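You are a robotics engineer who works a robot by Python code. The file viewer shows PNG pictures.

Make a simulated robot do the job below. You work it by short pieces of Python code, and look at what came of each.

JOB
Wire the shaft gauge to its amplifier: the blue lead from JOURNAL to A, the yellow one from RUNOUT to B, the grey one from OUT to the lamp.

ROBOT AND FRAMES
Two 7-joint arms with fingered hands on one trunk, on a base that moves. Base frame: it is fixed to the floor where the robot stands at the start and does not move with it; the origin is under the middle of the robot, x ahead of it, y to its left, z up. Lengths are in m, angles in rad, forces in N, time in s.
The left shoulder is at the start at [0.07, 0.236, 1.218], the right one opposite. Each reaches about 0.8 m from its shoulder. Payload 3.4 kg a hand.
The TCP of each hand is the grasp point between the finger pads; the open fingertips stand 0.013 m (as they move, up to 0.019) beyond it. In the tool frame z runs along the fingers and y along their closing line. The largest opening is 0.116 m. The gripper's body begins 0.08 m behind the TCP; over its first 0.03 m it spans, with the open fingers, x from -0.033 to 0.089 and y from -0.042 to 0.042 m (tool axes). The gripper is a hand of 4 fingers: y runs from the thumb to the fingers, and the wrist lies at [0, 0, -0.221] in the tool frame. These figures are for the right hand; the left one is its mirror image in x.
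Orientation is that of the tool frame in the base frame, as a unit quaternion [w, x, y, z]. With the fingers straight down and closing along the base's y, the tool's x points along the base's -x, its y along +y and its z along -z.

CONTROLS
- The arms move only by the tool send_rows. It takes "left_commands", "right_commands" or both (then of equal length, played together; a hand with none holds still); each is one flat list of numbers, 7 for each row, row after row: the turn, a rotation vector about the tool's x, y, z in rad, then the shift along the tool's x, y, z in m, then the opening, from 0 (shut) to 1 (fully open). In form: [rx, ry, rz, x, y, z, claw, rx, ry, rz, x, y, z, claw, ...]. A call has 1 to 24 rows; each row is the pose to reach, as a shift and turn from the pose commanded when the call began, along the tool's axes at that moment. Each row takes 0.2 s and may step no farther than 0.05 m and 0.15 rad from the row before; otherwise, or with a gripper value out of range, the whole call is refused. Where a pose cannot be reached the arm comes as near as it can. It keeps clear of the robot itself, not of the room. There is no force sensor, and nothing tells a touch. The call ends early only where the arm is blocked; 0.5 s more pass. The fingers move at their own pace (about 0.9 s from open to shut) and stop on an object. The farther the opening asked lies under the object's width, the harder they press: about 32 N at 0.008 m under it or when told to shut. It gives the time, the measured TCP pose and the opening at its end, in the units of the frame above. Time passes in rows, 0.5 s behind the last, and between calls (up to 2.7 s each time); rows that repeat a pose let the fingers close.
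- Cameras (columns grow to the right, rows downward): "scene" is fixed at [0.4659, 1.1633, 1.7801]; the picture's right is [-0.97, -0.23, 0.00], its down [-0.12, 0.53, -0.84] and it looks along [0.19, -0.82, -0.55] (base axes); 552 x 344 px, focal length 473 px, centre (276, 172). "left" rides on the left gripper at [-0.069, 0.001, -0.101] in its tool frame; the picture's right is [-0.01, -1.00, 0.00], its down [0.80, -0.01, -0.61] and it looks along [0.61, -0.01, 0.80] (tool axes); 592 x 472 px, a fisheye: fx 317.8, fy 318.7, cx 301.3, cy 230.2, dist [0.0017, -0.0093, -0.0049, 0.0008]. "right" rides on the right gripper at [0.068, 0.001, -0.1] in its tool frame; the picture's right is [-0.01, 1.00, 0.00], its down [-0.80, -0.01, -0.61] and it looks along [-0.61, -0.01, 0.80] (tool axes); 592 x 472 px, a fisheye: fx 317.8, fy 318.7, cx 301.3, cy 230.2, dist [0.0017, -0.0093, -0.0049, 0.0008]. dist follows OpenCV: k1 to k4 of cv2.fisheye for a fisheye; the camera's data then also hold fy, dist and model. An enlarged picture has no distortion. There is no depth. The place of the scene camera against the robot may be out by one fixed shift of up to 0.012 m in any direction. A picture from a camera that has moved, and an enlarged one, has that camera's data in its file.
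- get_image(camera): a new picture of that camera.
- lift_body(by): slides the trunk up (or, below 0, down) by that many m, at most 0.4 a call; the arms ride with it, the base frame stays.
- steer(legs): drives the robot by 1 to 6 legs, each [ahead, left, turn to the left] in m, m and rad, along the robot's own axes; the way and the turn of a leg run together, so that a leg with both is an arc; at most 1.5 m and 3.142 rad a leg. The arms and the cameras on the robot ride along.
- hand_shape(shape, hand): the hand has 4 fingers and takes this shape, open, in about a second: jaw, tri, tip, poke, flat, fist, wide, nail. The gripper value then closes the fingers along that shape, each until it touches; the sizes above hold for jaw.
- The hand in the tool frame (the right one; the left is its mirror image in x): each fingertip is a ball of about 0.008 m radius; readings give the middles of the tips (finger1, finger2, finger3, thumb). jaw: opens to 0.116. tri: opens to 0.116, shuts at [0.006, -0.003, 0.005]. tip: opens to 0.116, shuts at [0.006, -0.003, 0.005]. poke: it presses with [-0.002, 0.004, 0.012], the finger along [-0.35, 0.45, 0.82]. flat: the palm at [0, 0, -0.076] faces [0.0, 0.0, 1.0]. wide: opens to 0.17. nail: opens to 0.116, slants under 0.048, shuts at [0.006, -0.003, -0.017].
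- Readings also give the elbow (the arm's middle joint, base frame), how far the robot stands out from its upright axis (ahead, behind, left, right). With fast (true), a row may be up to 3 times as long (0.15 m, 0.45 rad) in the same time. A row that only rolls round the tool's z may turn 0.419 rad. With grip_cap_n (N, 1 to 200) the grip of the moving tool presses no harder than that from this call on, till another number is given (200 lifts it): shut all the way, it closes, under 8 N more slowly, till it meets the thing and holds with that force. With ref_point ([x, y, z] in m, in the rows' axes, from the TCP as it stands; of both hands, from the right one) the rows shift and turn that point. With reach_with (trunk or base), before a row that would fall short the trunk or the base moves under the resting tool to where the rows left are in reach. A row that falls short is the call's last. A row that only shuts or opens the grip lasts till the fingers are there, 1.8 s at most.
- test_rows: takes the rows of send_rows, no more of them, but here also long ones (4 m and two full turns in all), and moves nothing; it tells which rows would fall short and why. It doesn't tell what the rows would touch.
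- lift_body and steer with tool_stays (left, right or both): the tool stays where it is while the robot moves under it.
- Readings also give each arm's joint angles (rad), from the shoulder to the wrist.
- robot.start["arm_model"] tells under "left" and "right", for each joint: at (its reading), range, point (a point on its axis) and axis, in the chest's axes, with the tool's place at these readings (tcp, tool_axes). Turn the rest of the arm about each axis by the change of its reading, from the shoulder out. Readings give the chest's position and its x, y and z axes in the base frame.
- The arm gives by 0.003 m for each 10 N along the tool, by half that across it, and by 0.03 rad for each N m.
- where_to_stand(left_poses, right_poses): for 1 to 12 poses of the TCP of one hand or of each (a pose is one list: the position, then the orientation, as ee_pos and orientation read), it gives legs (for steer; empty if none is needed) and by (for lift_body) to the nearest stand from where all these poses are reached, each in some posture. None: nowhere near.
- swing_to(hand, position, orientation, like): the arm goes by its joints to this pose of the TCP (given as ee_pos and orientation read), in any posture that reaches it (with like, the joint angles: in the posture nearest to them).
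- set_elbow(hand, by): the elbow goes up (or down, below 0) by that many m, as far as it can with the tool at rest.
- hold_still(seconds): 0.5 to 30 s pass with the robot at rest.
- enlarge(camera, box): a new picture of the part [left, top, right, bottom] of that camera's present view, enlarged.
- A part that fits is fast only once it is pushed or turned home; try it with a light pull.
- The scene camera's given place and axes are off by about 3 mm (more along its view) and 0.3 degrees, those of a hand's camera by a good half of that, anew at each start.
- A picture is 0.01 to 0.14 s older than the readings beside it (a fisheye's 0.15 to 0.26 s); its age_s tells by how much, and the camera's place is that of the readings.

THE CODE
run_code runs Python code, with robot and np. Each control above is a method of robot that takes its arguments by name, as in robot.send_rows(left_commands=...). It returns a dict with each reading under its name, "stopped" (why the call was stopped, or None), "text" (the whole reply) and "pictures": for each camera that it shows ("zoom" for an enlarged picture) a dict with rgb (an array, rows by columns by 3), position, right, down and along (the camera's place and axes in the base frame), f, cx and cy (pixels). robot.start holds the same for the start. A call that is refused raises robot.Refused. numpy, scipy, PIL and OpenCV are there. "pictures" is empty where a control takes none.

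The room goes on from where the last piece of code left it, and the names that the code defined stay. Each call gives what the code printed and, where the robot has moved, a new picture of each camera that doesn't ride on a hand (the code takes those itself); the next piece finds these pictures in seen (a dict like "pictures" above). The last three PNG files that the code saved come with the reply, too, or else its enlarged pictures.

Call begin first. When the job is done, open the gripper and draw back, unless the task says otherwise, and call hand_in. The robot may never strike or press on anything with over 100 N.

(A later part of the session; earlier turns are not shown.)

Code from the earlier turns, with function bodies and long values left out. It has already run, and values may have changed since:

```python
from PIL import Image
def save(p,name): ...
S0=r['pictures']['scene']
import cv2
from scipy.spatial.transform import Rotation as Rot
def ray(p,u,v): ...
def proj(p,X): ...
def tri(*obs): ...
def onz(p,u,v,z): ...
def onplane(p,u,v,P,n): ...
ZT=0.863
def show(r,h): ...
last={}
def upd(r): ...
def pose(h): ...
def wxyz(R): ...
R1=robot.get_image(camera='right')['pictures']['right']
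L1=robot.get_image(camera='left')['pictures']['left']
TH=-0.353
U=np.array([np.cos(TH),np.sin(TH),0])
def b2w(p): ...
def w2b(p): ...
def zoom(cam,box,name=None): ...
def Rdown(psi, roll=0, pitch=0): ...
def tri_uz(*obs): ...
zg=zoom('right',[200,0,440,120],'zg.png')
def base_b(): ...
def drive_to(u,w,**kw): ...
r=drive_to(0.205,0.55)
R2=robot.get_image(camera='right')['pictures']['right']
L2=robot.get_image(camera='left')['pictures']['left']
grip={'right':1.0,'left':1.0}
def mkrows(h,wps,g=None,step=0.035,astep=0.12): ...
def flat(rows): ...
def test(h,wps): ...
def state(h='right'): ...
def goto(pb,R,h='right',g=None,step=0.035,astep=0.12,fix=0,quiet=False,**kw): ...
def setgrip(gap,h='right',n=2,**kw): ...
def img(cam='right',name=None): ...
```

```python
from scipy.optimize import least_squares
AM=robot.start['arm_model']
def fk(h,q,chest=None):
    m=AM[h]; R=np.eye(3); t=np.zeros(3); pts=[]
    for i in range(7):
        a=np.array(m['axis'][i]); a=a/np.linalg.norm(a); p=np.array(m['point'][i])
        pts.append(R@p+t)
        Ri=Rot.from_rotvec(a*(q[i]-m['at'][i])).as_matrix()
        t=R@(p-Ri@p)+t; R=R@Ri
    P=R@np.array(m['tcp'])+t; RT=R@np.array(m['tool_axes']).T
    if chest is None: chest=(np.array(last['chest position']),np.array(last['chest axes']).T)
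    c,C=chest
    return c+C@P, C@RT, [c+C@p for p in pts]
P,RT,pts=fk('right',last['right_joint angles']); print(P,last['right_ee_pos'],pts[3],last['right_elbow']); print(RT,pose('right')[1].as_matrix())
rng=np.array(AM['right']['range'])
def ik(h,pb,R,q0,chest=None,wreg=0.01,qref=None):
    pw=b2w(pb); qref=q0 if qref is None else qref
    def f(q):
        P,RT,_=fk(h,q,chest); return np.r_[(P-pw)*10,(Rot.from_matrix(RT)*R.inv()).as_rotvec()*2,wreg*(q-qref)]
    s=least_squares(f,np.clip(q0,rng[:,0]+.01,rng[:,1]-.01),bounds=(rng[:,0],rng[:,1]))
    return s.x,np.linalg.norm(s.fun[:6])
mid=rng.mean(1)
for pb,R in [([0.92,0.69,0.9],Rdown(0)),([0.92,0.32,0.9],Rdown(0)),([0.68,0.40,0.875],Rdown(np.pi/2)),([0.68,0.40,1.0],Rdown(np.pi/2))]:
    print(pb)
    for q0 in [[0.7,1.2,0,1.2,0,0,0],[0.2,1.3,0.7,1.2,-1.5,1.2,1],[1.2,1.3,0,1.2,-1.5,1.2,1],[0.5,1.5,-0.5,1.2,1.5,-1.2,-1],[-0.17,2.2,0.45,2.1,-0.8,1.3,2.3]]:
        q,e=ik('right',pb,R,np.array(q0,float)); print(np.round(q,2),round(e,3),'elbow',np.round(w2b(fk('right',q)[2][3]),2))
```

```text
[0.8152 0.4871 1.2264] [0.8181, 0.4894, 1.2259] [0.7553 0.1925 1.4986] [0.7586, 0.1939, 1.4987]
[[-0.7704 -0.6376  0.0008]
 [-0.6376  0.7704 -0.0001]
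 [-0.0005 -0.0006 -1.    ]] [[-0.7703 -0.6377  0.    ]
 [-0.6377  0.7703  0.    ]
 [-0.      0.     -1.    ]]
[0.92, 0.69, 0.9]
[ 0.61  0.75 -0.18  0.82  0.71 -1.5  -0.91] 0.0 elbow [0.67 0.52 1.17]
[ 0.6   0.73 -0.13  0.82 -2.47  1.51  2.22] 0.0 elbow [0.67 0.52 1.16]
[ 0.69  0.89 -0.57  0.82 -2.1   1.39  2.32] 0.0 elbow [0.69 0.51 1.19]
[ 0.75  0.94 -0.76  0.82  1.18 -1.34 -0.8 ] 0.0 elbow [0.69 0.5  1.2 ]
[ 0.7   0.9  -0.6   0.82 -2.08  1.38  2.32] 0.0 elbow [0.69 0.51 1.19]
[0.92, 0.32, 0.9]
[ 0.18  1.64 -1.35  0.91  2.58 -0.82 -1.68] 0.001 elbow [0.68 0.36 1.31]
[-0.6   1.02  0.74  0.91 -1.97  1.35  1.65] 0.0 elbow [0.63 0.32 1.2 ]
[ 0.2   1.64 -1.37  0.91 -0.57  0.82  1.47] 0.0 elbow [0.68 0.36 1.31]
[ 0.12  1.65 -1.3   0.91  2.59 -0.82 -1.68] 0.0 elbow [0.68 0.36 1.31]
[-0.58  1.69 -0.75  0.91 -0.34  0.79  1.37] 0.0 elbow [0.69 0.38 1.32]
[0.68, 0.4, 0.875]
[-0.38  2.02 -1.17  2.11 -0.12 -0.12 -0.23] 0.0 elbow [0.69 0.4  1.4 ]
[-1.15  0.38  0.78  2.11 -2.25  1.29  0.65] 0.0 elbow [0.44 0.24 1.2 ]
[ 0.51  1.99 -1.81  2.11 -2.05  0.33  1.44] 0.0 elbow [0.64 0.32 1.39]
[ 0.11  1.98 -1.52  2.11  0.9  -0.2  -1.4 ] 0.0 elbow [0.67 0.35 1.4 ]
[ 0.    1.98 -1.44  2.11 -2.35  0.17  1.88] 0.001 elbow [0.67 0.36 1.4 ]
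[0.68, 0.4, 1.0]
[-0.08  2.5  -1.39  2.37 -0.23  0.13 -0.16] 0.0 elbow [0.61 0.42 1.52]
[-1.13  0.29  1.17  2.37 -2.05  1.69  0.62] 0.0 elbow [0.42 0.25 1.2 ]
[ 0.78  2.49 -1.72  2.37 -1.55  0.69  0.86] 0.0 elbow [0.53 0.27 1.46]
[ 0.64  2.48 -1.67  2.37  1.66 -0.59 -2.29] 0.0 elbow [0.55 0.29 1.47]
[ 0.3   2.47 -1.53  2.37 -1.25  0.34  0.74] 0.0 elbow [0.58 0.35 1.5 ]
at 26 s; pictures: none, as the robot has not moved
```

```python
r=drive_to(0.205,0.20); print(base_b()); state()
for pb,R in [([0.92,0.32,0.9],Rdown(0)),([0.92,0.13,0.9],Rdown(0)),([0.68,0.40,0.875],Rdown(np.pi/2)),([0.68,0.40,1.0],Rdown(np.pi/2)),([0.70,0.35,1.08],Rdown(0.6))]:
    print(pb)
    for q0 in [[0.6,0.8,0,1.5,-2.3,1.4,2],[0.6,1.3,-0.5,1.5,-1.7,1.2,1.7],[0.6,1.7,-0.7,1.7,-1.3,1.1,1.7]]:
        q,e=ik('right',pb,R,np.array(q0,float)); print(np.round(q,2),round(e,3),'elbow',np.round(w2b(fk('right',q)[2][3]),2))
```

```text
(np.float64(0.20315927790049773), np.float64(0.1960218299142938), 1.044)
right b [0.5975 0.3854 1.2261] open 0.1159 q [-0.171, 2.288, 0.454, 2.176, -0.866, 1.34, 2.323] elb [0.6398 0.0877 1.4996]
[0.92, 0.32, 0.9]
[ 0.54  0.77 -0.11  0.87 -2.44  1.52  2.22] 0.0 elbow [0.67 0.15 1.16]
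[ 0.68  0.98 -0.69  0.87 -1.97  1.35  2.35] 0.0 elbow [0.69 0.13 1.2 ]
[ 0.81  1.04 -0.99  0.87 -1.79  1.27  2.37] 0.0 elbow [0.7  0.13 1.22]
[0.92, 0.13, 0.9]
[-0.12  0.87  0.51  1.15 -2.33  1.55  1.97] 0.0 elbow [0.63 0.03 1.15]
[ 0.19  1.54 -0.85  1.15 -1.3   0.96  2.13] 0.0 elbow [0.69 0.02 1.29]
[ 0.31  1.54 -0.98  1.15 -1.29  0.95  2.12] 0.0 elbow [0.69 0.02 1.29]
[0.68, 0.4, 0.875]
[ 0.22  0.82 -0.51  1.74 -2.32  1.53  1.51] 0.0 elbow [0.64 0.1  1.13]
[ 0.49  1.01 -0.91  1.74 -2.13  1.35  1.65] 0.0 elbow [0.68 0.11 1.18]
[ 0.63  1.06 -1.1   1.74 -2.06  1.28  1.69] 0.0 elbow [0.69 0.11 1.2 ]
[0.68, 0.4, 1.0]
[ 0.34  0.93 -0.39  1.97 -2.12  1.82  1.61] 0.0 elbow [0.67 0.1  1.16]
[ 0.62  1.14 -0.78  1.97 -1.93  1.61  1.72] 0.0 elbow [0.7  0.1  1.22]
[ 0.77  1.19 -0.96  1.97 -1.87  1.54  1.74] 0.0 elbow [0.7  0.1  1.24]
[0.7, 0.35, 1.08]
[ 0.22  1.03 -0.04  2.11 -1.95  2.01  2.54] 0.0 elbow [0.67 0.07 1.18]
[ 0.58  1.42 -0.57  2.11 -1.67  1.65  2.64] 0.0 elbow [0.7  0.05 1.28]
[ 0.72  1.45 -0.73  2.11 -1.65  1.62  2.64] 0.0 elbow [0.7  0.05 1.29]
at 29 s; pictures: scene
```

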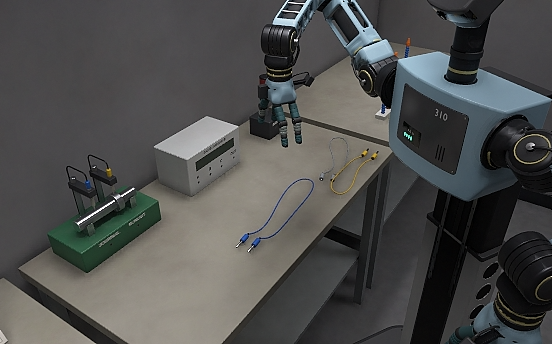

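```python
def swing(pb,R,like,h='right'):
    r=upd(robot.swing_to(hand=h,position=[float(x) for x in b2w(pb)],orientation=wxyz(R),like=[float(x) for x in like])); state(h); return r
q,e=ik('right',[0.68,0.38,1.08],Rdown(np.pi/2),np.array([0.7,1.4,-0.8,2.0,-1.7,1.5,1.7])); print(q,e)
r=swing([0.68,0.38,1.08],Rdown(np.pi/2),q)
r=upd(robot.hand_shape(shape='tip',hand='right'))
r=goto([0.68,0.38,0.98],Rdown(np.pi/2),fix=1); state()
R3=img('right','r.png')
```

```text
[ 0.8147  1.2926 -0.7882  2.0888 -1.714   1.7028  1.7527] 2.6859000485530017e-05
right b [0.6792 0.379  1.0808] open 0.1159 q [0.796, 1.292, -0.77, 2.093, -1.717, 1.707, 1.752] elb [0.7091 0.075  1.2665]
at [0.6802 0.3802 0.9797] err mm [ 0.2013  0.1985 -0.3   ] rot err [-0.0028 -0.0005  0.0004] open 0.1159
right b [0.6802 0.3802 0.9797] open 0.1159 q [0.627, 1.243, -0.887, 2.009, -1.909, 1.478, 1.726] elb [0.7008 0.0786 1.239 ]
at 35 s; pictures: scene, r.png
```

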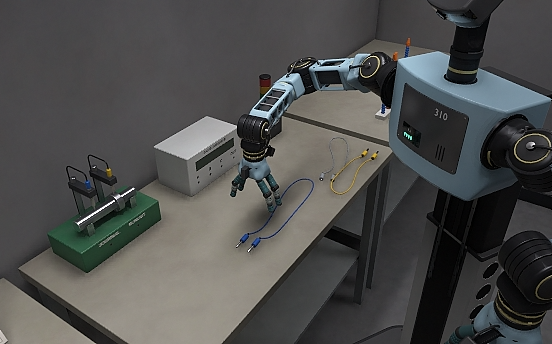

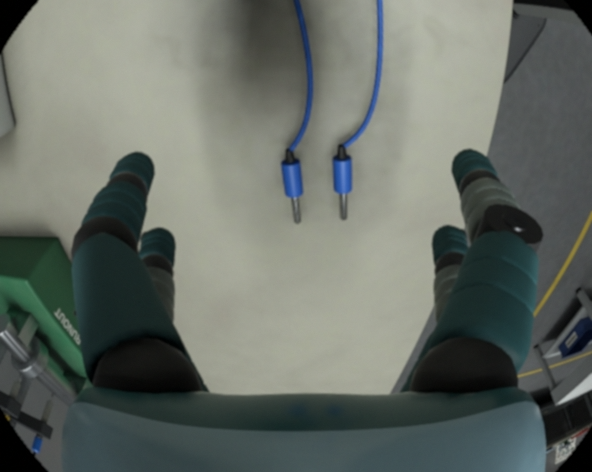

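```python
from scipy import ndimage as ndi
FISH={k:R3[k] for k in('f','fy','cx','cy','dist','model')}
def camnow(h='right'):
    p,R=pose(h); M=R.as_matrix()
    return dict(position=p+M@MNT['t'],right=M@MNT['R'][:,0],down=M@MNT['R'][:,1],along=M@MNT['R'][:,2],**FISH)
p,R=pose('right'); M=R.as_matrix()
MNT=dict(t=M.T@(R3['position']-p),R=M.T@np.column_stack([R3['right'],R3['down'],R3['along']])); print(MNT)
def zat(pb,half=50,name=None):
    u,v=proj(camnow(),b2w(pb)); u=np.clip(u,half,592-half); v=np.clip(v,half,472-half)
    p=zoom('right',[u-half,v-half,u+half,v+half],name); p['tool']=pose('right'); return p
SOCK={'A':np.array([0.9545,0.3176,0.9004]),'B':np.array([0.9532,0.2585,0.9017]),'C':np.array([0.9521,0.1992,0.9023]),'OUT':np.array([0.9509,0.131,0.9038])}
r=goto([0.78,0.28,0.99],Rdown(0.3)); 
r=goto([0.86,0.26,0.95],Rdown(0.0)); state()
R4=img('right','r.png')
a=zat(SOCK['B'],name='za.png')
b=zat(SOCK['A'],name='zb.png')
print({k:v for k,v in a.items() if k!='rgb'},proj(a,b2w(SOCK['B'])))
```

```text
{'t': array([ 0.0673, -0.0014, -0.1019]), 'R': array([[-0.0088, -0.7939, -0.6079],
       [ 1.    , -0.0078, -0.0042],
       [-0.0013, -0.6079,  0.7941]])}
at [0.7809 0.2778 0.9903] err mm [ 0.9112 -2.1985  0.3   ] rot err [ 0.0019  0.0006 -0.001 ] open 0.1159
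at [0.86   0.2613 0.9494] err mm [-0.016  1.322 -0.6  ] rot err [ 0.0004 -0.002  -0.0029] open 0.1159
right b [0.86   0.2613 0.9494] open 0.1159 q [0.464, 1.504, -0.859, 1.529, -1.618, 1.173, 2.625] elb [0.6974 0.0295 1.2907]
{'position': array([ 0.8335, -0.0302,  1.0507]), 'right': array([0.3551, 0.9349, 0.0029]), 'down': array([ 0.7421, -0.2838,  0.6073]), 'along': array([ 0.5686, -0.2135, -0.7945]), 'f': 1800.4, 'cx': 295.0, 'cy': -16.7, 'age_s': 0.249, 'tool': (array([ 0.8973, -0.0521,  0.9494]), Rotation.from_matrix(array([[-0.9373,  0.3485,  0.002 ],
                            [ 0.3485,  0.9373, -0.0004],
                            [-0.002 ,  0.0004, -1.    ]])))} [293.8221 293.0702]
at 39 s; pictures: scene, r.png, za.png, zb.png
```

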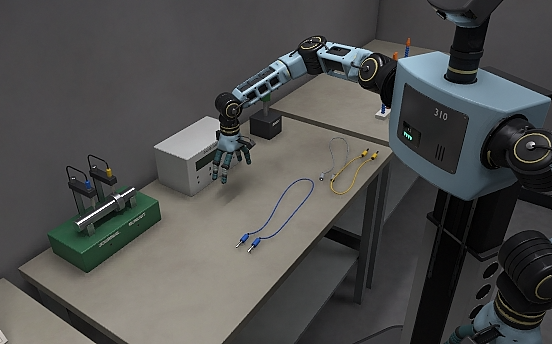

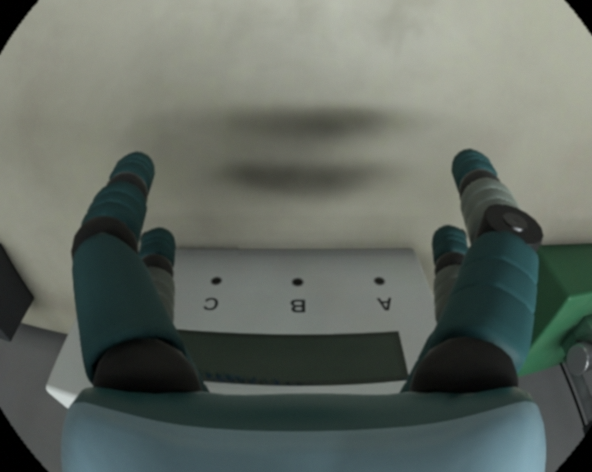

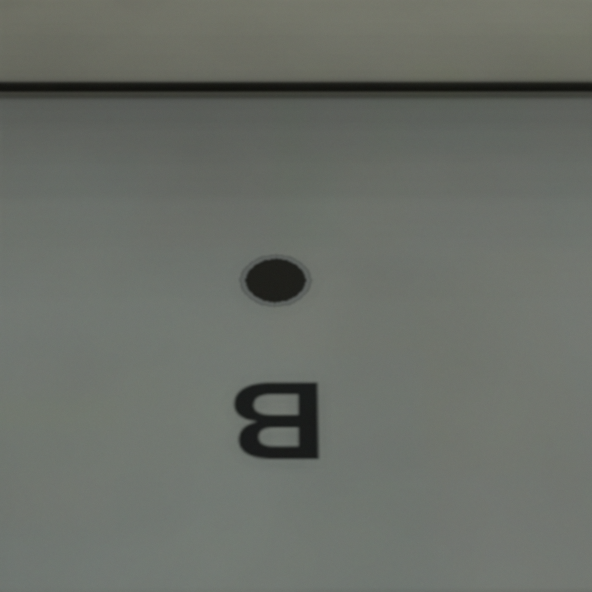

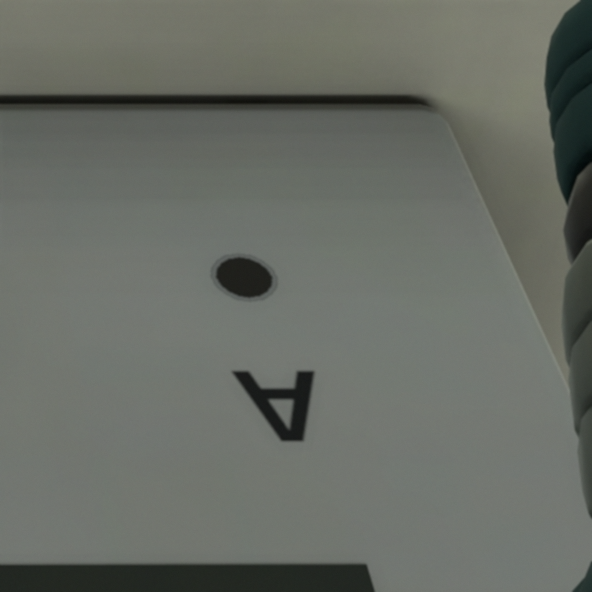

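```python
def hole(p,pb,maxd=90,ratio=0.55):
    g=p['rgb'].astype(float).mean(2); u,v=proj(p,b2w(pb))
    bg=np.median(g[max(0,int(v)-80):int(v)+80,max(0,int(u)-80):int(u)+80])
    lab,n=ndi.label(g<bg*0.65); best=None
    for i,s in enumerate(ndi.find_objects(lab)):
        m=(lab==i+1); A=m.sum()
        if A<150 or A>15000: continue
        ys,xs=np.nonzero(m); C=np.cov(xs,ys); Ae=4*np.pi*np.sqrt(np.linalg.det(C))
        if abs(A/Ae-1)>0.03: continue
        d=np.hypot(xs.mean()-u,ys.mean()-v)
        if d<maxd and (best is None or d<best[0]): best=(d,xs.mean()+0.5,ys.mean()+0.5,A,np.sqrt(np.linalg.eigvalsh(C))*4)
    return best
OBS=[]
def collect(names):
    out=[]
    for n in names:
        u,v=proj(camnow(),b2w(SOCK[n]))
        if not(30<u<560 and 20<v<380): continue
        p=zat(SOCK[n]); h=hole(p,SOCK[n])
        if h: OBS.append((n,{k:v for k,v in p.items() if k!='rgb'},h[1],h[2],h[4],len(VIEWS))); out.append((n,round(h[0])))
    VIEWS.append(pose('right')); print(out)
VIEWS=[]
collect(['A','B','C','OUT'])
for pb,psi,roll,pitch in [([0.88,0.26,0.915],0,0,0),([0.85,0.20,0.95],0.5,0,0),([0.85,0.30,0.95],-0.2,0,0.0),([0.85,0.24,0.96],0,0.4,0.0),([0.85,0.26,0.96],0.1,-0.4,0.0),([0.86,0.24,0.96],0.1,0,0.4),([0.80,0.20,1.02],0.1,0,0.1),([0.84,0.13,0.95],0.8,0,0.0),([0.88,0.18,0.92],0,0,0)]:
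    r=goto(pb,Rdown(psi,roll,pitch))
    if r['stopped']: break
    upd(robot.hold_still(seconds=0.5))
    collect(['A','B','C','OUT'])
state()
```

```text
[('A', 30), ('B', 23), ('C', 13)]
at [0.8779 0.2606 0.9137] err mm [-2.1479  0.5518 -1.3   ] rot err [0.0016 0.0023 0.0033] open 0.1159
[('A', 37), ('B', 28), ('C', 25)]
at [0.8514 0.1983 0.9524] err mm [ 1.3568 -1.7495  2.4   ] rot err [ 0.0035 -0.0028 -0.0028] open 0.1159
[('A', 47), ('B', 54), ('C', 47)]
at [0.8471 0.3007 0.9491] err mm [-2.921   0.6878 -0.9   ] rot err [-0.0041  0.0017  0.0019] open 0.1159
[('A', 9), ('B', 12), ('C', 24)]
at [0.852  0.2393 0.9611] err mm [ 2.0034 -0.6946  1.1   ] rot err [ 0.0052 -0.0025  0.0057] open 0.1159
[('A', 41), ('B', 41), ('C', 26)]
at [0.8512 0.2615 0.9584] err mm [ 1.1833  1.4898 -1.6   ] rot err [ 0.0037  0.0018 -0.0051] open 0.1159
[('A', 19), ('B', 20), ('C', 26), ('OUT', 34)]
at [0.8602 0.24   0.9608] err mm [ 0.1768 -0.0278  0.8   ] rot err [-0.0016 -0.0023  0.0009] open 0.1159
[('A', 47), ('B', 51), ('C', 44)]
at [0.801 0.199 1.021] err mm [ 0.9974 -1.0142  1.    ] rot err [ 0.0032 -0.0022  0.0002] open 0.1159
[('A', 28), ('B', 30), ('C', 24), ('OUT', 20)]
at [0.8415 0.1312 0.9485] err mm [ 1.5246  1.2181 -1.5   ] rot err [-0.0033  0.005   0.007 ] open 0.1159
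[('A', 49), ('B', 65), ('C', 72), ('OUT', 76)]
at [0.8776 0.1801 0.9208] err mm [-2.4484  0.0864  0.8   ] rot err [-0.0056 -0.003  -0.001 ] open 0.1159
[('B', 52), ('C', 40), ('OUT', 21)]
right b [0.8777 0.1806 0.9209] open 0.1159 q [-0.363, 1.014, 0.398, 1.456, -2.086, 1.494, 2.309] elb [ 0.6371 -0.0045  1.1808]
at 58 s; pictures: scene, 117_zoom.png, 118_zoom.png, 119_zoom.png
```

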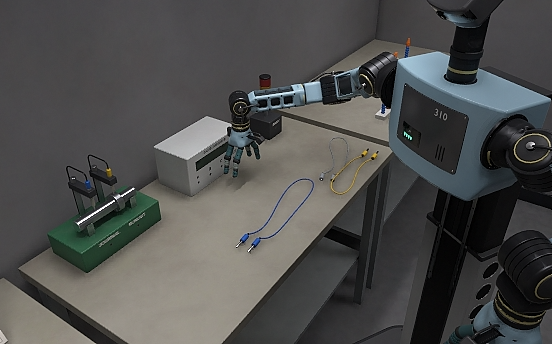

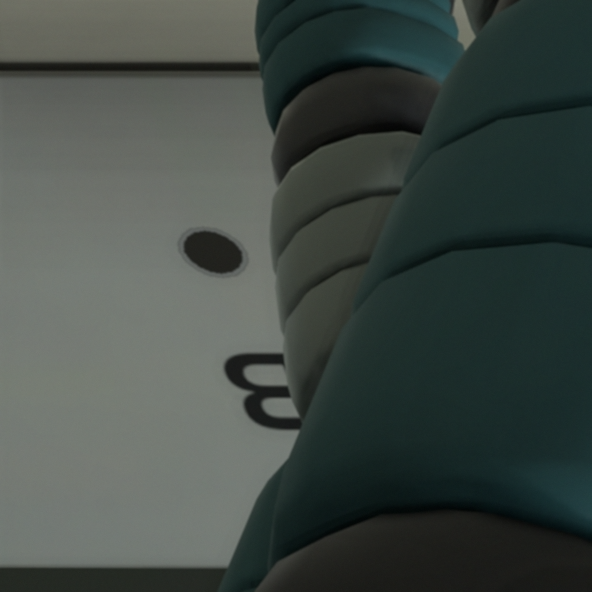

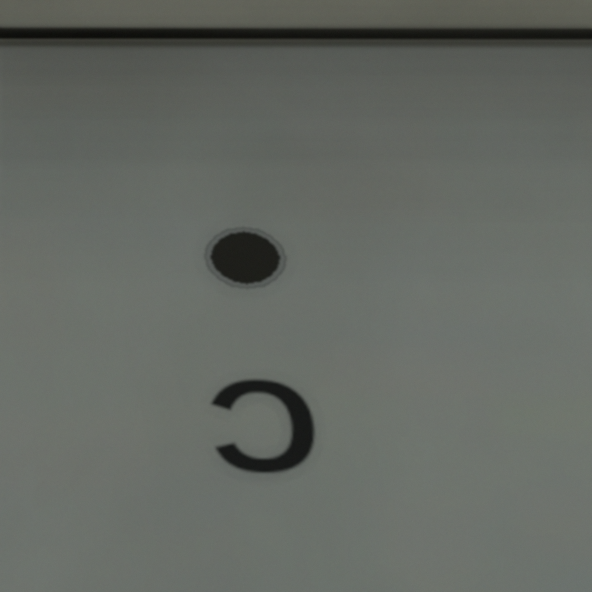

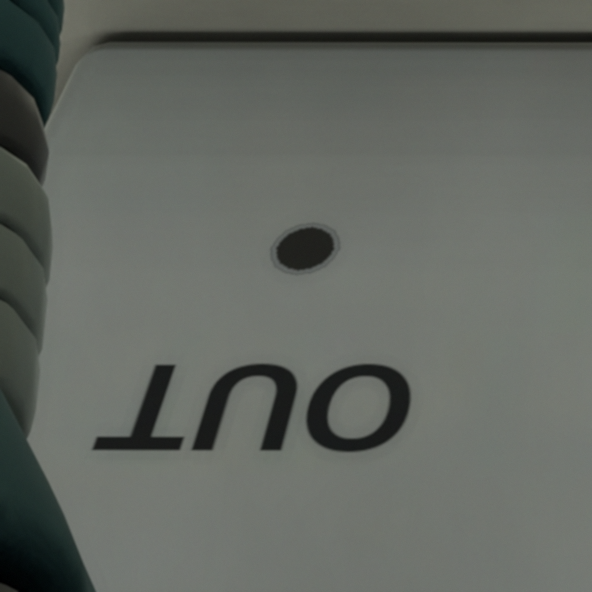

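```python
def corr(p,x):
    q=dict(p); M=np.column_stack([p['right'],p['down'],p['along']])
    u_,s_,vt=np.linalg.svd(M); M=u_@vt
    q['position']=p['position']+M@x[:3]; M2=M@Rot.from_rotvec(x[3:6]).as_matrix()
    q['right'],q['down'],q['along']=M2.T; return q
names=['A','B','C','OUT']
def res(x,prior=True):
    out=[]
    for n,p,u,v,ax,vi in OBS:
        S=b2w(x[6+3*names.index(n):9+3*names.index(n)]); q=corr(p,x)
        d=np.linalg.norm(S-q['position'])
        out+=list((proj(q,S)-[u,v])/p['f']*d*1000)
    if prior: out+=list(x[:3]/0.002*0.4)+list(x[3:6]/0.003*0.4)
    return np.array(out)
x0=np.r_[np.zeros(6),np.concatenate([SOCK[n] for n in names])]
s=least_squares(res,x0); print(s.x[:6]); print(s.x[6:].reshape(4,3)); rr=res(s.x,False).reshape(-1,2); print(rr.std(0))
for o,e in zip(OBS,rr): print(o[5],o[0],np.round(e,2),end=' | ')
cov=np.linalg.inv(s.jac.T@s.jac)*0.4**2; print(np.sqrt(np.diag(cov))*1000)
print()
for p,R in VIEWS: pass
for o in OBS[::3]:
    p=o[1]; P,R=p['tool']; M=R.as_matrix(); print(M.T@(p['position']-P))
```

```text
[-0.0034  0.0001  0.0033 -0.0004  0.0009 -0.0007]
[[0.9633 0.3137 0.8901]
 [0.9627 0.2535 0.8904]
 [0.962  0.1934 0.8906]
 [0.9613 0.1232 0.8912]]
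[0.2761 0.3465]
0 A [ 0.51 -0.08] | 0 B [0.46 0.17] | 0 C [0.45 0.3 ] | 1 A [-0.16  0.24] | 1 B [-0.14  0.28] | 1 C [-0.2   0.25] | 2 A [-0.25  0.07] | 2 B [-0.34  0.13] | 2 C [-0.4   0.17] | 3 A [ 0.13 -0.24] | 3 B [ 0.04 -0.26] | 3 C [ 0.11 -0.3 ] | 4 A [-0.28 -0.23] | 4 B [-0.45 -0.06] | 4 C [-0.76  0.01] | 5 A [-0.25 -0.57] | 5 B [ 0.02 -0.51] | 5 C [ 0.25 -0.57] | 5 OUT [ 0.03 -0.48] | 6 A [0.18 0.67] | 6 B [0.08 0.72] | 6 C [-0.04  0.68] | 7 A [ 0.2  -0.01] | 7 B [0.26 0.07] | 7 C [ 0.29 -0.02] | 7 OUT [0.05 0.21] | 8 A [-0.09  0.02] | 8 B [0.04 0.14] | 8 C [0.1  0.16] | 8 OUT [-0.25  0.29] | 9 B [-0.04 -0.56] | 9 C [ 0.27 -0.48] | 9 OUT [ 0.13 -0.13] | [0.5011 0.5038 0.4799 1.4659 1.5361 1.7045 0.4661 0.4032 0.4754 0.4121 0.34   0.4476 0.375  0.3138 0.45   0.5006 0.363  0.565 ]

[ 0.0672 -0.0017 -0.1014]
[ 0.0658 -0.0005 -0.102 ]
[ 0.0681 -0.001  -0.0995]
[ 0.0652 -0.0004 -0.1015]
[ 0.0656  0.0006 -0.1   ]
[ 0.0676 -0.0012 -0.1009]
[ 0.0676 -0.0012 -0.1009]
[ 0.067  -0.0017 -0.0991]
[ 0.0671 -0.0017 -0.1006]
[ 0.0693 -0.0021 -0.1014]
[ 0.0653 -0.0008 -0.1022]
at 58 s; pictures: none, as the robot has not moved
```

```python
CX=s.x[:6].copy()
for i,n in enumerate(names): SOCK[n]=s.x[6+3*i:9+3*i].copy()
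log=[]
for k,d in enumerate([[0,0,0],[0,0.002,0],[0,0.002,0],[0,0.002,0],[0.002,0,0],[0.002,0,0],[0,0,-0.002],[0,0,-0.002],[0,0,0],[0,0,0]]):
    r=upd(robot.send_rows(right_commands=[0,0,0]+d+[1.0]+[0,0,0]+d+[1.0]))
    p=zat(SOCK['C']); h=hole(p,SOCK['C']); q=corr(p,CX)
    X=w2b(onplane(q,h[1],h[2],b2w(SOCK['C']),U))
    print(d,'ee',w2b(last['right_ee_pos']),'cam',w2b(p['position']),'along',w2b(p['along']),'sock',(X-SOCK['C'])*1000,'fk',w2b(fk('right',last['right_joint angles'])[0]))
```

```text
[0, 0, 0] ee [0.8777 0.1806 0.9208] cam [0.8121 0.1803 1.0227] along [ 0.6072 -0.0096 -0.7946] sock [ 0.     -0.0606  0.2934] fk [0.8788 0.1792 0.9202]
[0, 0.002, 0] ee [0.8782 0.1812 0.9201] cam [0.8123 0.1812 1.0204] along [ 0.607  -0.0094 -0.7946] sock [-0.      0.7767 -1.688 ] fk [0.8787 0.18   0.919 ]
[0, 0.002, 0] ee [0.878  0.1825 0.9206] cam [0.8119 0.1847 1.0217] along [ 0.6072 -0.0103 -0.7944] sock [-0.      1.5935 -0.6666] fk [0.8787 0.1818 0.9195]
[0, 0.002, 0] ee [0.8783 0.1858 0.9229] cam [0.8106 0.1864 1.0231] along [ 0.6091 -0.0089 -0.793 ] sock [-0.      2.0123  0.0424] fk [0.8787 0.1848 0.9207]
[0.002, 0, 0] ee [0.877  0.1859 0.9208] cam [0.81   0.1865 1.0214] along [ 0.6071 -0.008  -0.7946] sock [-0.      1.0649 -1.7744] fk [0.8765 0.1848 0.9202]
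[0.002, 0, 0] ee [0.8746 0.1864 0.9202] cam [0.8088 0.1866 1.0227] along [ 0.6083 -0.01   -0.7937] sock [-0.      0.5779 -0.3558] fk [0.8753 0.1854 0.9202]
[0, 0, -0.002] ee [0.8748 0.1864 0.9217] cam [0.808  0.1867 1.0247] along [ 0.609  -0.0084 -0.7931] sock [-0.      0.4707  1.3406] fk [0.8753 0.1852 0.9219]
[0, 0, -0.002] ee [0.875  0.1863 0.9247] cam [0.8091 0.1856 1.0266] along [ 0.6087 -0.0084 -0.7933] sock [ 0.     -1.1399  2.767 ] fk [0.8758 0.1848 0.9245]
[0, 0, 0] ee [0.8751 0.1862 0.9247] cam [0.8092 0.1855 1.0266] along [ 0.6086 -0.0086 -0.7934] sock [-0.     -0.5425  1.0417] fk [0.8757 0.1838 0.9242]
[0, 0, 0] ee [0.875  0.1862 0.9247] cam [0.8092 0.1855 1.0266] along [ 0.6086 -0.0086 -0.7934] sock [ 0.    -0.596  1.02 ] fk [0.8757 0.1838 0.9242]
at 65 s; pictures: scene, 136_zoom.png, 138_zoom.png, 140_zoom.png
```

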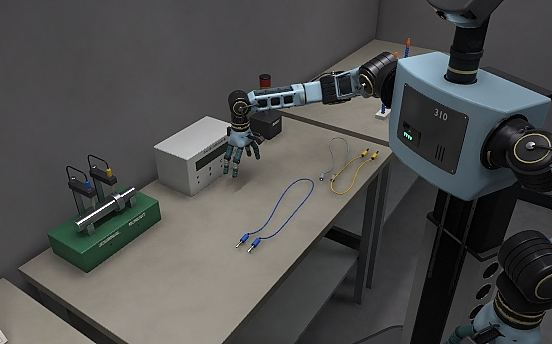

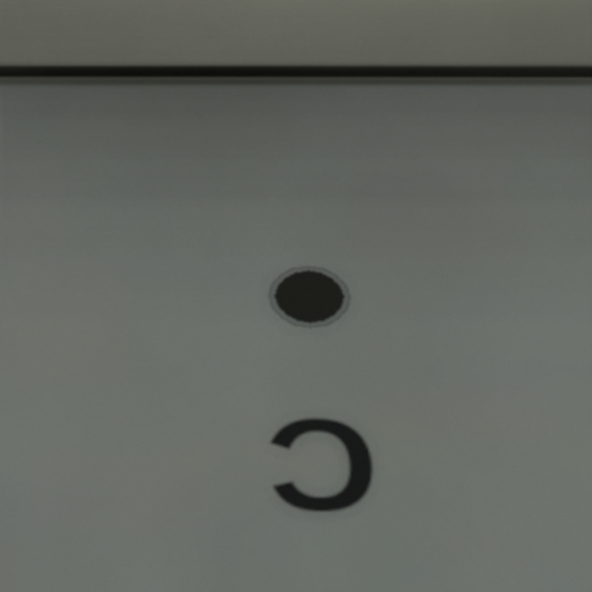

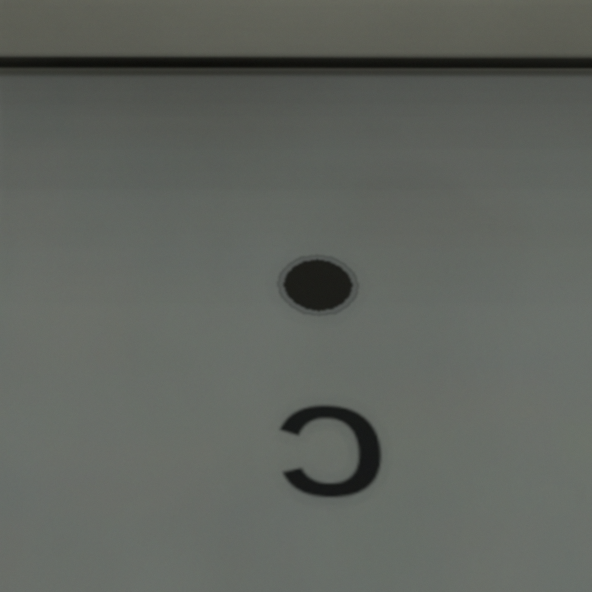

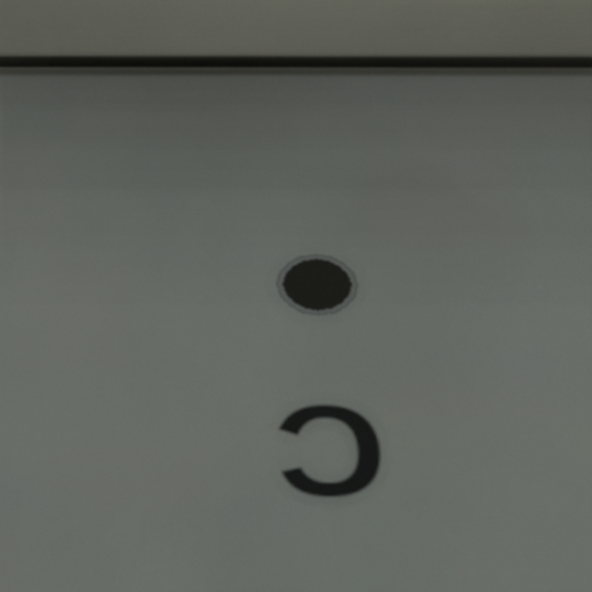

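```python
CMD={'p':pose('right')[0],'R':pose('right')[1]}
def blend(k=0.35):
    p,R=pose('right')
    if np.linalg.norm(p-CMD['p'])>0.006 or (R*CMD['R'].inv()).magnitude()>0.03:
        print('off the command by',w2b(p-CMD['p'])*1000,(R*CMD['R'].inv()).magnitude()); k=1
    CMD['p']=CMD['p']+k*(p-CMD['p']); CMD['R']=Rot.from_rotvec(k*(R*CMD['R'].inv()).as_rotvec())*CMD['R']
def resync(): CMD['p'],CMD['R']=pose('right')
def go(pb,R=None,step=0.035,astep=0.12,k=0.35,quiet=False,settle=1,g=None,**kw):
    R=CMD['R'] if R is None else R; pw=b2w(pb)
    if g is not None: grip['right']=g
    while True:
        p0,Ra=CMD['p'],CMD['R']; rv=(Ra.inv()*R).as_rotvec()
        n=max(1,int(np.ceil(max(np.linalg.norm(pw-p0)/step,np.linalg.norm(rv)/astep)-1e-6))); m=min(n,24-settle)
        rows=[list(rv*i/n)+list(Ra.inv().apply(pw-p0)*i/n)+[grip['right']] for i in range(1,m+1)]
        if m==n: rows+=[rows[-1]]*settle
        r=upd(robot.send_rows(right_commands=flat(rows),**kw))
        CMD['p']=p0+(pw-p0)*m/n; CMD['R']=Ra*Rot.from_rotvec(rv*m/n)
        if r['stopped']: resync(); break
        if m==n: break
    p,Rm=pose('right')
    if not quiet: print('at',w2b(p),'err mm',np.round((w2b(p)-pb)*1000,1),'rot',np.round(w2b((Rm*R.inv()).as_rotvec()),3),'open',last['right_opening'])
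    if k: blend(k)
    return r
def cb(): return w2b(CMD['p'])
def wait(t=0.5): upd(robot.hold_still(seconds=t))
def zat(pb,half=50,name=None):
    u,v=proj(corr(camnow(),CX),b2w(pb)); u=np.clip(u,half,592-half); v=np.clip(v,half,472-half)
    p=zoom('right',[u-half,v-half,u+half,v+half],name); p['tool']=pose('right'); p['cmd']=(CMD['p'].copy(),CMD['R']); p['raw']={k:p[k] for k in('position','right','down','along')}
    return corr(p,CX)
print('amp bottom line',w2b(onplane(q,300,57,b2w(SOCK['C']),U)),w2b(onplane(q,300,68,b2w(SOCK['C']),U)))
go([0.80,0.22,0.98],Rdown(0.2))
PV=[]
c0=np.array([0.692,0.43,0.86])
for pb,psi,roll,pitch in [([0.69,0.39,0.92],1.57,0,0),([0.72,0.40,0.93],1.57,0.4,0),([0.66,0.40,0.93],1.57,-0.4,0),([0.68,0.41,0.92],0.7,0,0),([0.69,0.46,0.91],1.57,0,0),([0.69,0.40,0.895],1.57,0,0)]:
    r=go(pb,Rdown(psi,roll,pitch))
    if r['stopped']: break
    wait(); PV.append(zat(c0,half=70))
Image.fromarray(np.vstack([np.hstack([p['rgb'] for p in PV[:3]]),np.hstack([p['rgb'] for p in PV[3:]])])).save('m.png')
state()
```

```text
amp bottom line [0.962  0.1924 0.8536] [0.962  0.1923 0.8557]
at [0.8007 0.2182 0.9816] err mm [ 0.7 -1.8  1.6] rot [ 0.005 -0.003 -0.007] open 0.1159
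at [0.6892 0.3911 0.9205] err mm [-0.8  1.1  0.5] rot [-0.002  0.001  0.003] open 0.1159
at [0.7186 0.4005 0.9303] err mm [-1.4  0.5  0.3] rot [0.004 0.003 0.002] open 0.1159
at [0.6576 0.4003 0.9307] err mm [-2.4  0.3  0.7] rot [0.005 0.002 0.001] open 0.1159
at [0.681  0.4093 0.9213] err mm [ 1.  -0.7  1.3] rot [-0.003  0.001 -0.001] open 0.1159
at [0.6898 0.4597 0.9111] err mm [-0.2 -0.3  1.1] rot [-0.001 -0.002 -0.004] open 0.1159
at [0.6892 0.4004 0.8943] err mm [-0.8  0.4 -0.7] rot [-0.001 -0.002 -0.006] open 0.1159
right b [0.6891 0.3999 0.8945] open 0.1159 q [0.321, 0.932, -0.627, 1.763, -2.208, 1.492, 1.571] elb [0.6628 0.0986 1.1558]
at 81 s; pictures: scene, m.png
```

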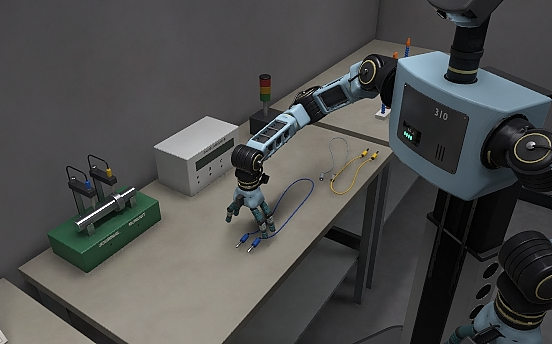

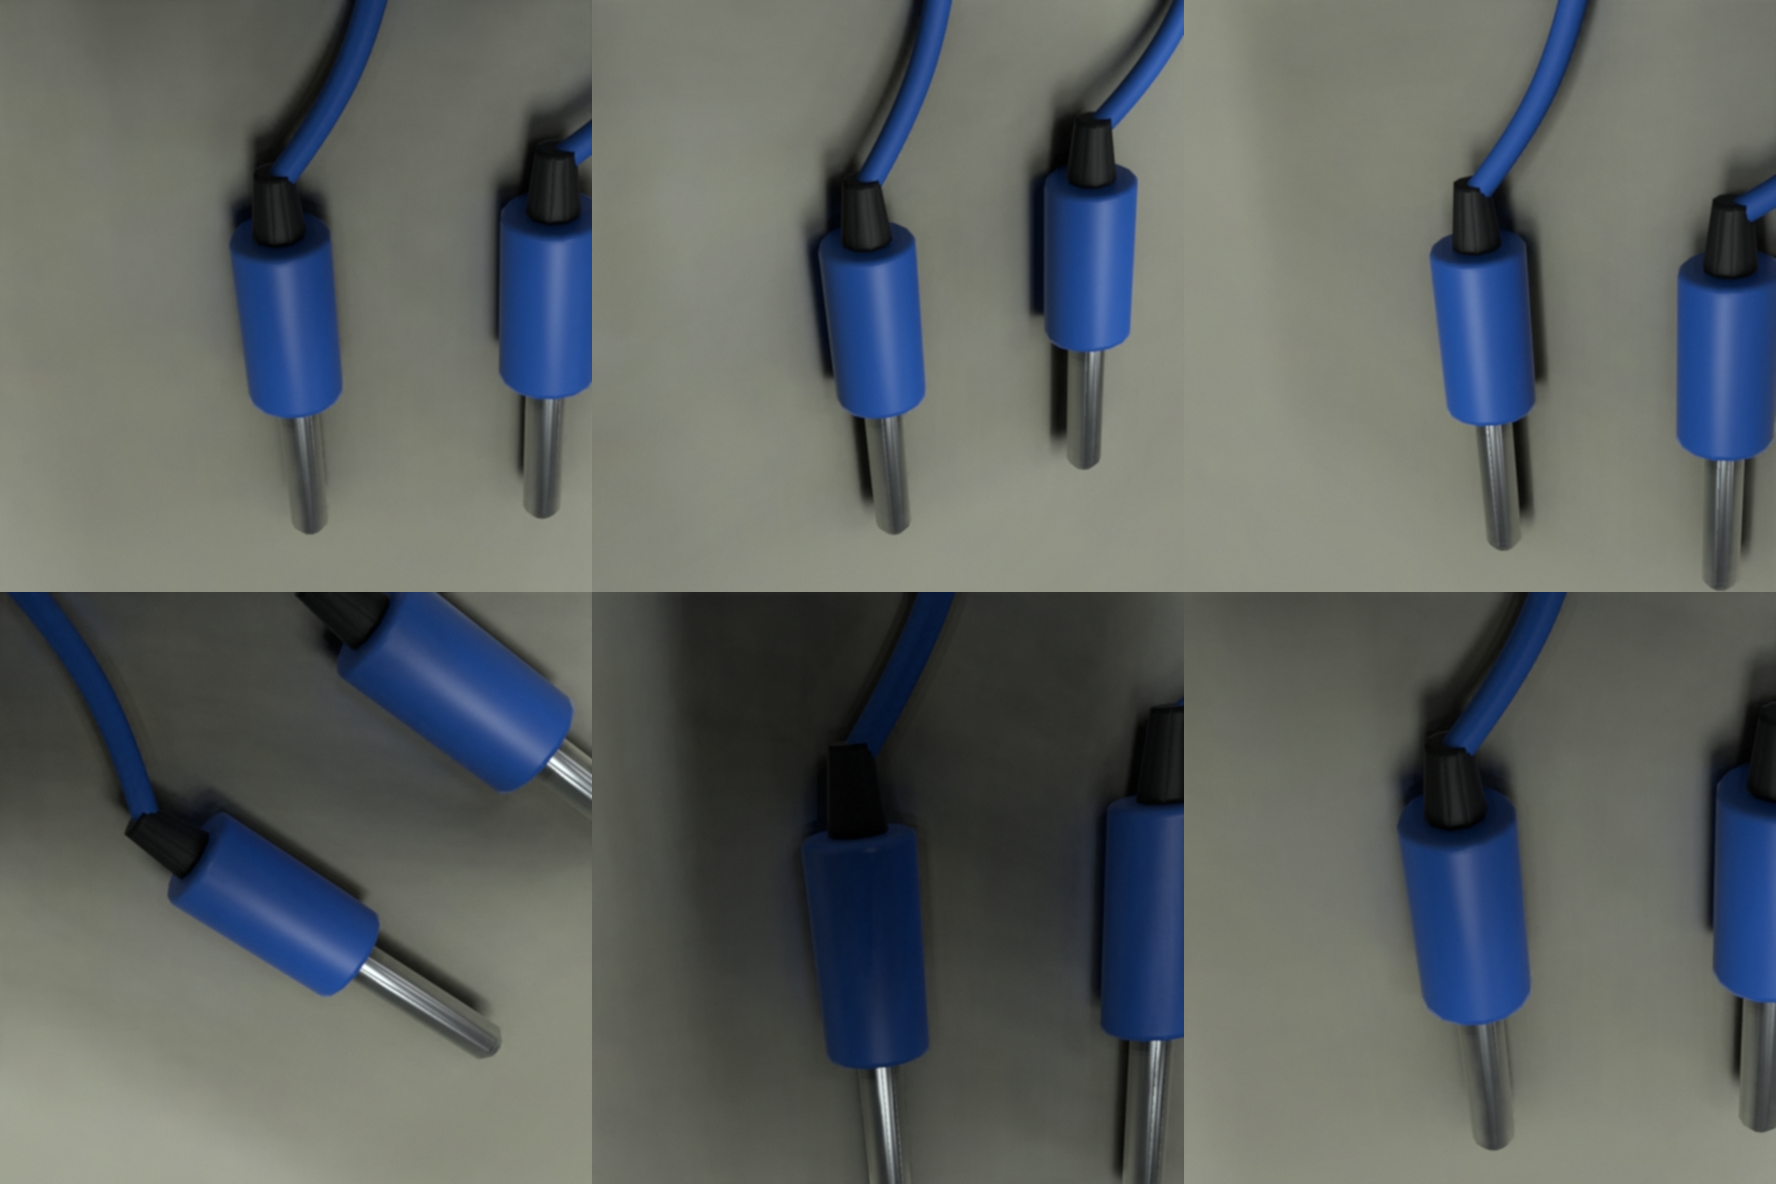

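```python
def projN(p,X):
    d=np.atleast_2d(X)-p['position']; z=d@p['along']
    return np.column_stack([p['cx']+p['f']*(d@p['right'])/z,p['cy']+p['f']*(d@p['down'])/z])
def frame(a,view):
    e1=view-(view@a)*a; e1/=np.linalg.norm(e1); return e1,np.cross(a,e1)   # e1 toward the camera
def outline(p,S,a,m,parts=('side','front','rear','pin','tip')):
    # S: centre of the shoulder, a: axis toward the tip; returns 3D points, inner points, kinds
    rb,Lb,rp,Lp=m['rb'],m['Lb'],m['rp'],m['Lp']; c=m.get('c',0.001)
    v=p['position']-S; e1,e2=frame(a,v); D=v@e1; pts=[];inn=[];kind=[]
    def add(P,I,k): pts.append(P);inn.append(I);kind.append(k)
    for sg in(1,-1):
        t=np.arccos(rb/D); n=np.cos(t)*e1+sg*np.sin(t)*e2
        if 'side' in parts:
            for s_ in np.linspace(0.002,Lb-0.002,14): add(S-a*s_+n*rb,S-a*s_,'side')
        t=np.arccos(rp/D); n=np.cos(t)*e1+sg*np.sin(t)*e2
        if 'pin' in parts:
            s0=max(0.002,-(v@a)/D*rb*1.1+0.001)
            if s0<Lp-0.004:
              for s_ in np.linspace(s0,Lp-0.003,8): add(S+a*s_+n*rp,S+a*s_,'pin')
    def arc(C,out,angs,k,r):
        vv=p['position']-C; sg=1 if vv@out<0 else -1
        for t in angs:
            n=sg*np.cos(t)*e1+np.sin(t)*e2; Q=C-out*c+n*(r-c); w=p['position']-Q
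            nn=(w@out)*n-(w@n)*out; nn/=np.linalg.norm(nn)
            if nn@(out+n)<0: nn=-nn
            add(Q+nn*c,Q+nn*c-out*0.002,k)
    if 'front' in parts: arc(S,a,np.linspace(-1.1,1.1,13),'front',rb)
    if 'rear' in parts: arc(S-a*Lb,-a,[-1.15,-1.05,-0.95,-0.85,0.85,0.95,1.05,1.15],'rear',rb)
    if 'tip' in parts:
        C=S+a*(Lp-rp); w=p['position']-C; w/=np.linalg.norm(w); f1=a-(a@w)*w; f1/=np.linalg.norm(f1); f2=np.cross(w,f1)
        for t in np.linspace(-0.5,0.5,5): add(C+rp*(np.cos(t)*f1+np.sin(t)*f2),C,'tip')
    return np.array(pts),np.array(inn),np.array(kind)
def normals(p,P,I,kind):
    uv=projN(p,P); n=uv-projN(p,I); n/=np.linalg.norm(n,axis=1)[:,None]
    for i in range(len(P)):
        js=[j for j in(i-1,i+1) if 0<=j<len(P) and kind[j]==kind[i] and np.linalg.norm(P[j]-P[i])<0.0045]
        if js:
            t=uv[js[-1]]-(uv[js[0]] if len(js)>1 else uv[i]); t/=np.linalg.norm(t)+1e-9; nn=np.array([t[1],-t[0]]); n[i]=nn*np.sign(nn@n[i])
    return uv,n
def feat(p,col):
    key='feat'+col
    if key not in p:
        I=ndi.gaussian_filter(p['rgb'].astype(float),(1,1,0)); R_,G_,B_=I[...,0],I[...,1],I[...,2]
        p[key]={'blue':B_-R_,'yellow':R_-B_,'grey':3*(B_-R_)+0.3*B_,'lum':I.mean(2)}[col]
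    return p[key]
def search(p,uv,n,kind,col,rad):
    ts=np.arange(-rad,rad+.01,0.5); out=[];st=[]
    for q,nn,k in zip(uv,n,kind):
        F=feat(p,'lum' if k in('pin','tip') else col); xy=q+ts[:,None]*nn-0.5
        if xy.min()<1 or xy.max()>F.shape[0]-2: out.append(q);st.append(0);continue
        pr=ndi.map_coordinates(F,[xy[:,1],xy[:,0]],order=1); g=-np.gradient(pr,ts)
        if k in('pin','tip'): g=np.abs(g)
        g=ndi.gaussian_filter1d(g,1); i=np.argmax(g); out.append(q+ts[i]*nn); st.append(g[i] if 0<i<len(ts)-1 else 0)
    return np.array(out),np.array(st)
def axis(psi,th): return b2w([np.cos(psi)*np.cos(th),np.sin(psi)*np.cos(th),np.sin(th)])
def draw(p,S,a,m,extra=None):
    im=np.clip(255*(p['rgb']/255.)**0.75,0,255).astype(np.uint8).copy(); P,I,k=outline(p,S,a,m)
    for q in projN(p,P): cv2.circle(im,(int(q[0]),int(q[1])),1,(255,0,0),-1)
    if extra is not None:
        for q in extra: cv2.circle(im,(int(q[0]),int(q[1])),1,(0,255,0),-1)
    return im
def mosaic(ims,name='m.png',nc=3):
    H=max(i.shape[0] for i in ims); Wd=max(i.shape[1] for i in ims)
    ims=[np.pad(i,((0,H-i.shape[0]),(0,Wd-i.shape[1]),(0,0))) for i in ims]; nc=min(nc,len(ims))
    while len(ims)%nc: ims.append(np.zeros_like(ims[0]))
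    Image.fromarray(np.vstack([np.hstack(ims[i:i+nc]) for i in range(0,len(ims),nc)]).astype(np.uint8)).save(name)
# first guess by hand
tips=[(310,520),(893-592,520),(1503-1184,536),(486,1043-592),None,(1493-1184,1135-592)]
rel=[(272,180),(862-592,184),(1470-1184,185),(135,824-592),(850-592,746-592),(1445-1184,745-592)]
Xt,e=tri(*[(p,*t) for p,t in zip(PV,tips) if t]); print(w2b(Xt),e)
Xr,e=tri(*[(p,*t) for p,t in zip(PV,rel) if t]); print(w2b(Xr),e)
def fit_multi(views,x0,m,col,free=(),rads=(14,8,4),parts=('side','front','rear','tip')):
    m=dict(m); nv=len(views); x=np.r_[x0,[m[k] for k in free],np.zeros(3*nv)]; nf=len(free)
    def un(x):
        mm=dict(m); mm.update({k:x[5+i] for i,k in enumerate(free)}); return b2w(x[:3]),axis(x[3],x[4]),mm,x[5+nf:].reshape(nv,3)
    for rad in rads:
        S,a,mm,off=un(x); E=[]
        for p,o in zip(views,off):
            P,I,k=outline(p,S+o,a,mm,parts); uv,n=normals(p,P,I,k); e,st=search(p,uv,n,k,col,rad); E.append((e,n,st>1.0))
        def f(x):
            S,a,mm,off=un(x); r=[]
            for p,o,(e,n,ok) in zip(views,off,E):
                P,I,k=outline(p,S+o,a,mm,parts); d=((projN(p,P)-e)*n).sum(1)*ok; r.append(np.sign(d)*np.sqrt(np.log1p(d**2)))
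            return np.r_[np.concatenate(r),off.ravel()/0.0007*2]
        x=least_squares(f,x,x_scale=np.r_[[1e-3]*3,.01,.01,[1e-3]*(nf+3*nv)],max_nfev=25).x
    S,a,mm,off=un(x)
    return x[:5],mm,off,[draw(p,S+o,a,mm,e[0][e[2]]) for p,o,e in zip(views,off,E)]
MB=dict(rb=0.008,Lb=0.030,rp=0.003,Lp=0.028,c=0.001)
a0=w2b(Xt-Xr); a0/=np.linalg.norm(a0)
x,MB,off,ims=fit_multi(PV,np.r_[w2b(Xt)-a0*0.0255,np.arctan2(a0[1],a0[0]),0],MB,'blue',free=('rb','Lb','Lp'),rads=(16,10,5))
print(x,MB,off*1000); mosaic(ims)
```

```text
[0.6899 0.4719 0.8584] [0.001, 0.001, 0.0017, 0.0018, 0.0003]
[0.6955 0.4064 0.8596] [0.0015, 0.001, 0.0016, 0.0019, 0.0006, 0.0005]
[0.692  0.4452 0.8581 1.6575 0.0062] {'rb': np.float64(0.007338887867913398), 'Lb': np.float64(0.028465120878063157), 'rp': 0.003, 'Lp': np.float64(0.029486017282480386), 'c': 0.001} [[ 0.2848  0.5617  0.3481]
 [ 0.3188 -0.4374 -0.7401]
 [ 0.411   0.93    1.3069]
 [-0.4264  0.2919 -0.0399]
 [-0.2737 -1.2471 -0.3667]
 [-0.3157 -0.0992 -0.5085]]
at 81 s; pictures: m.png
```

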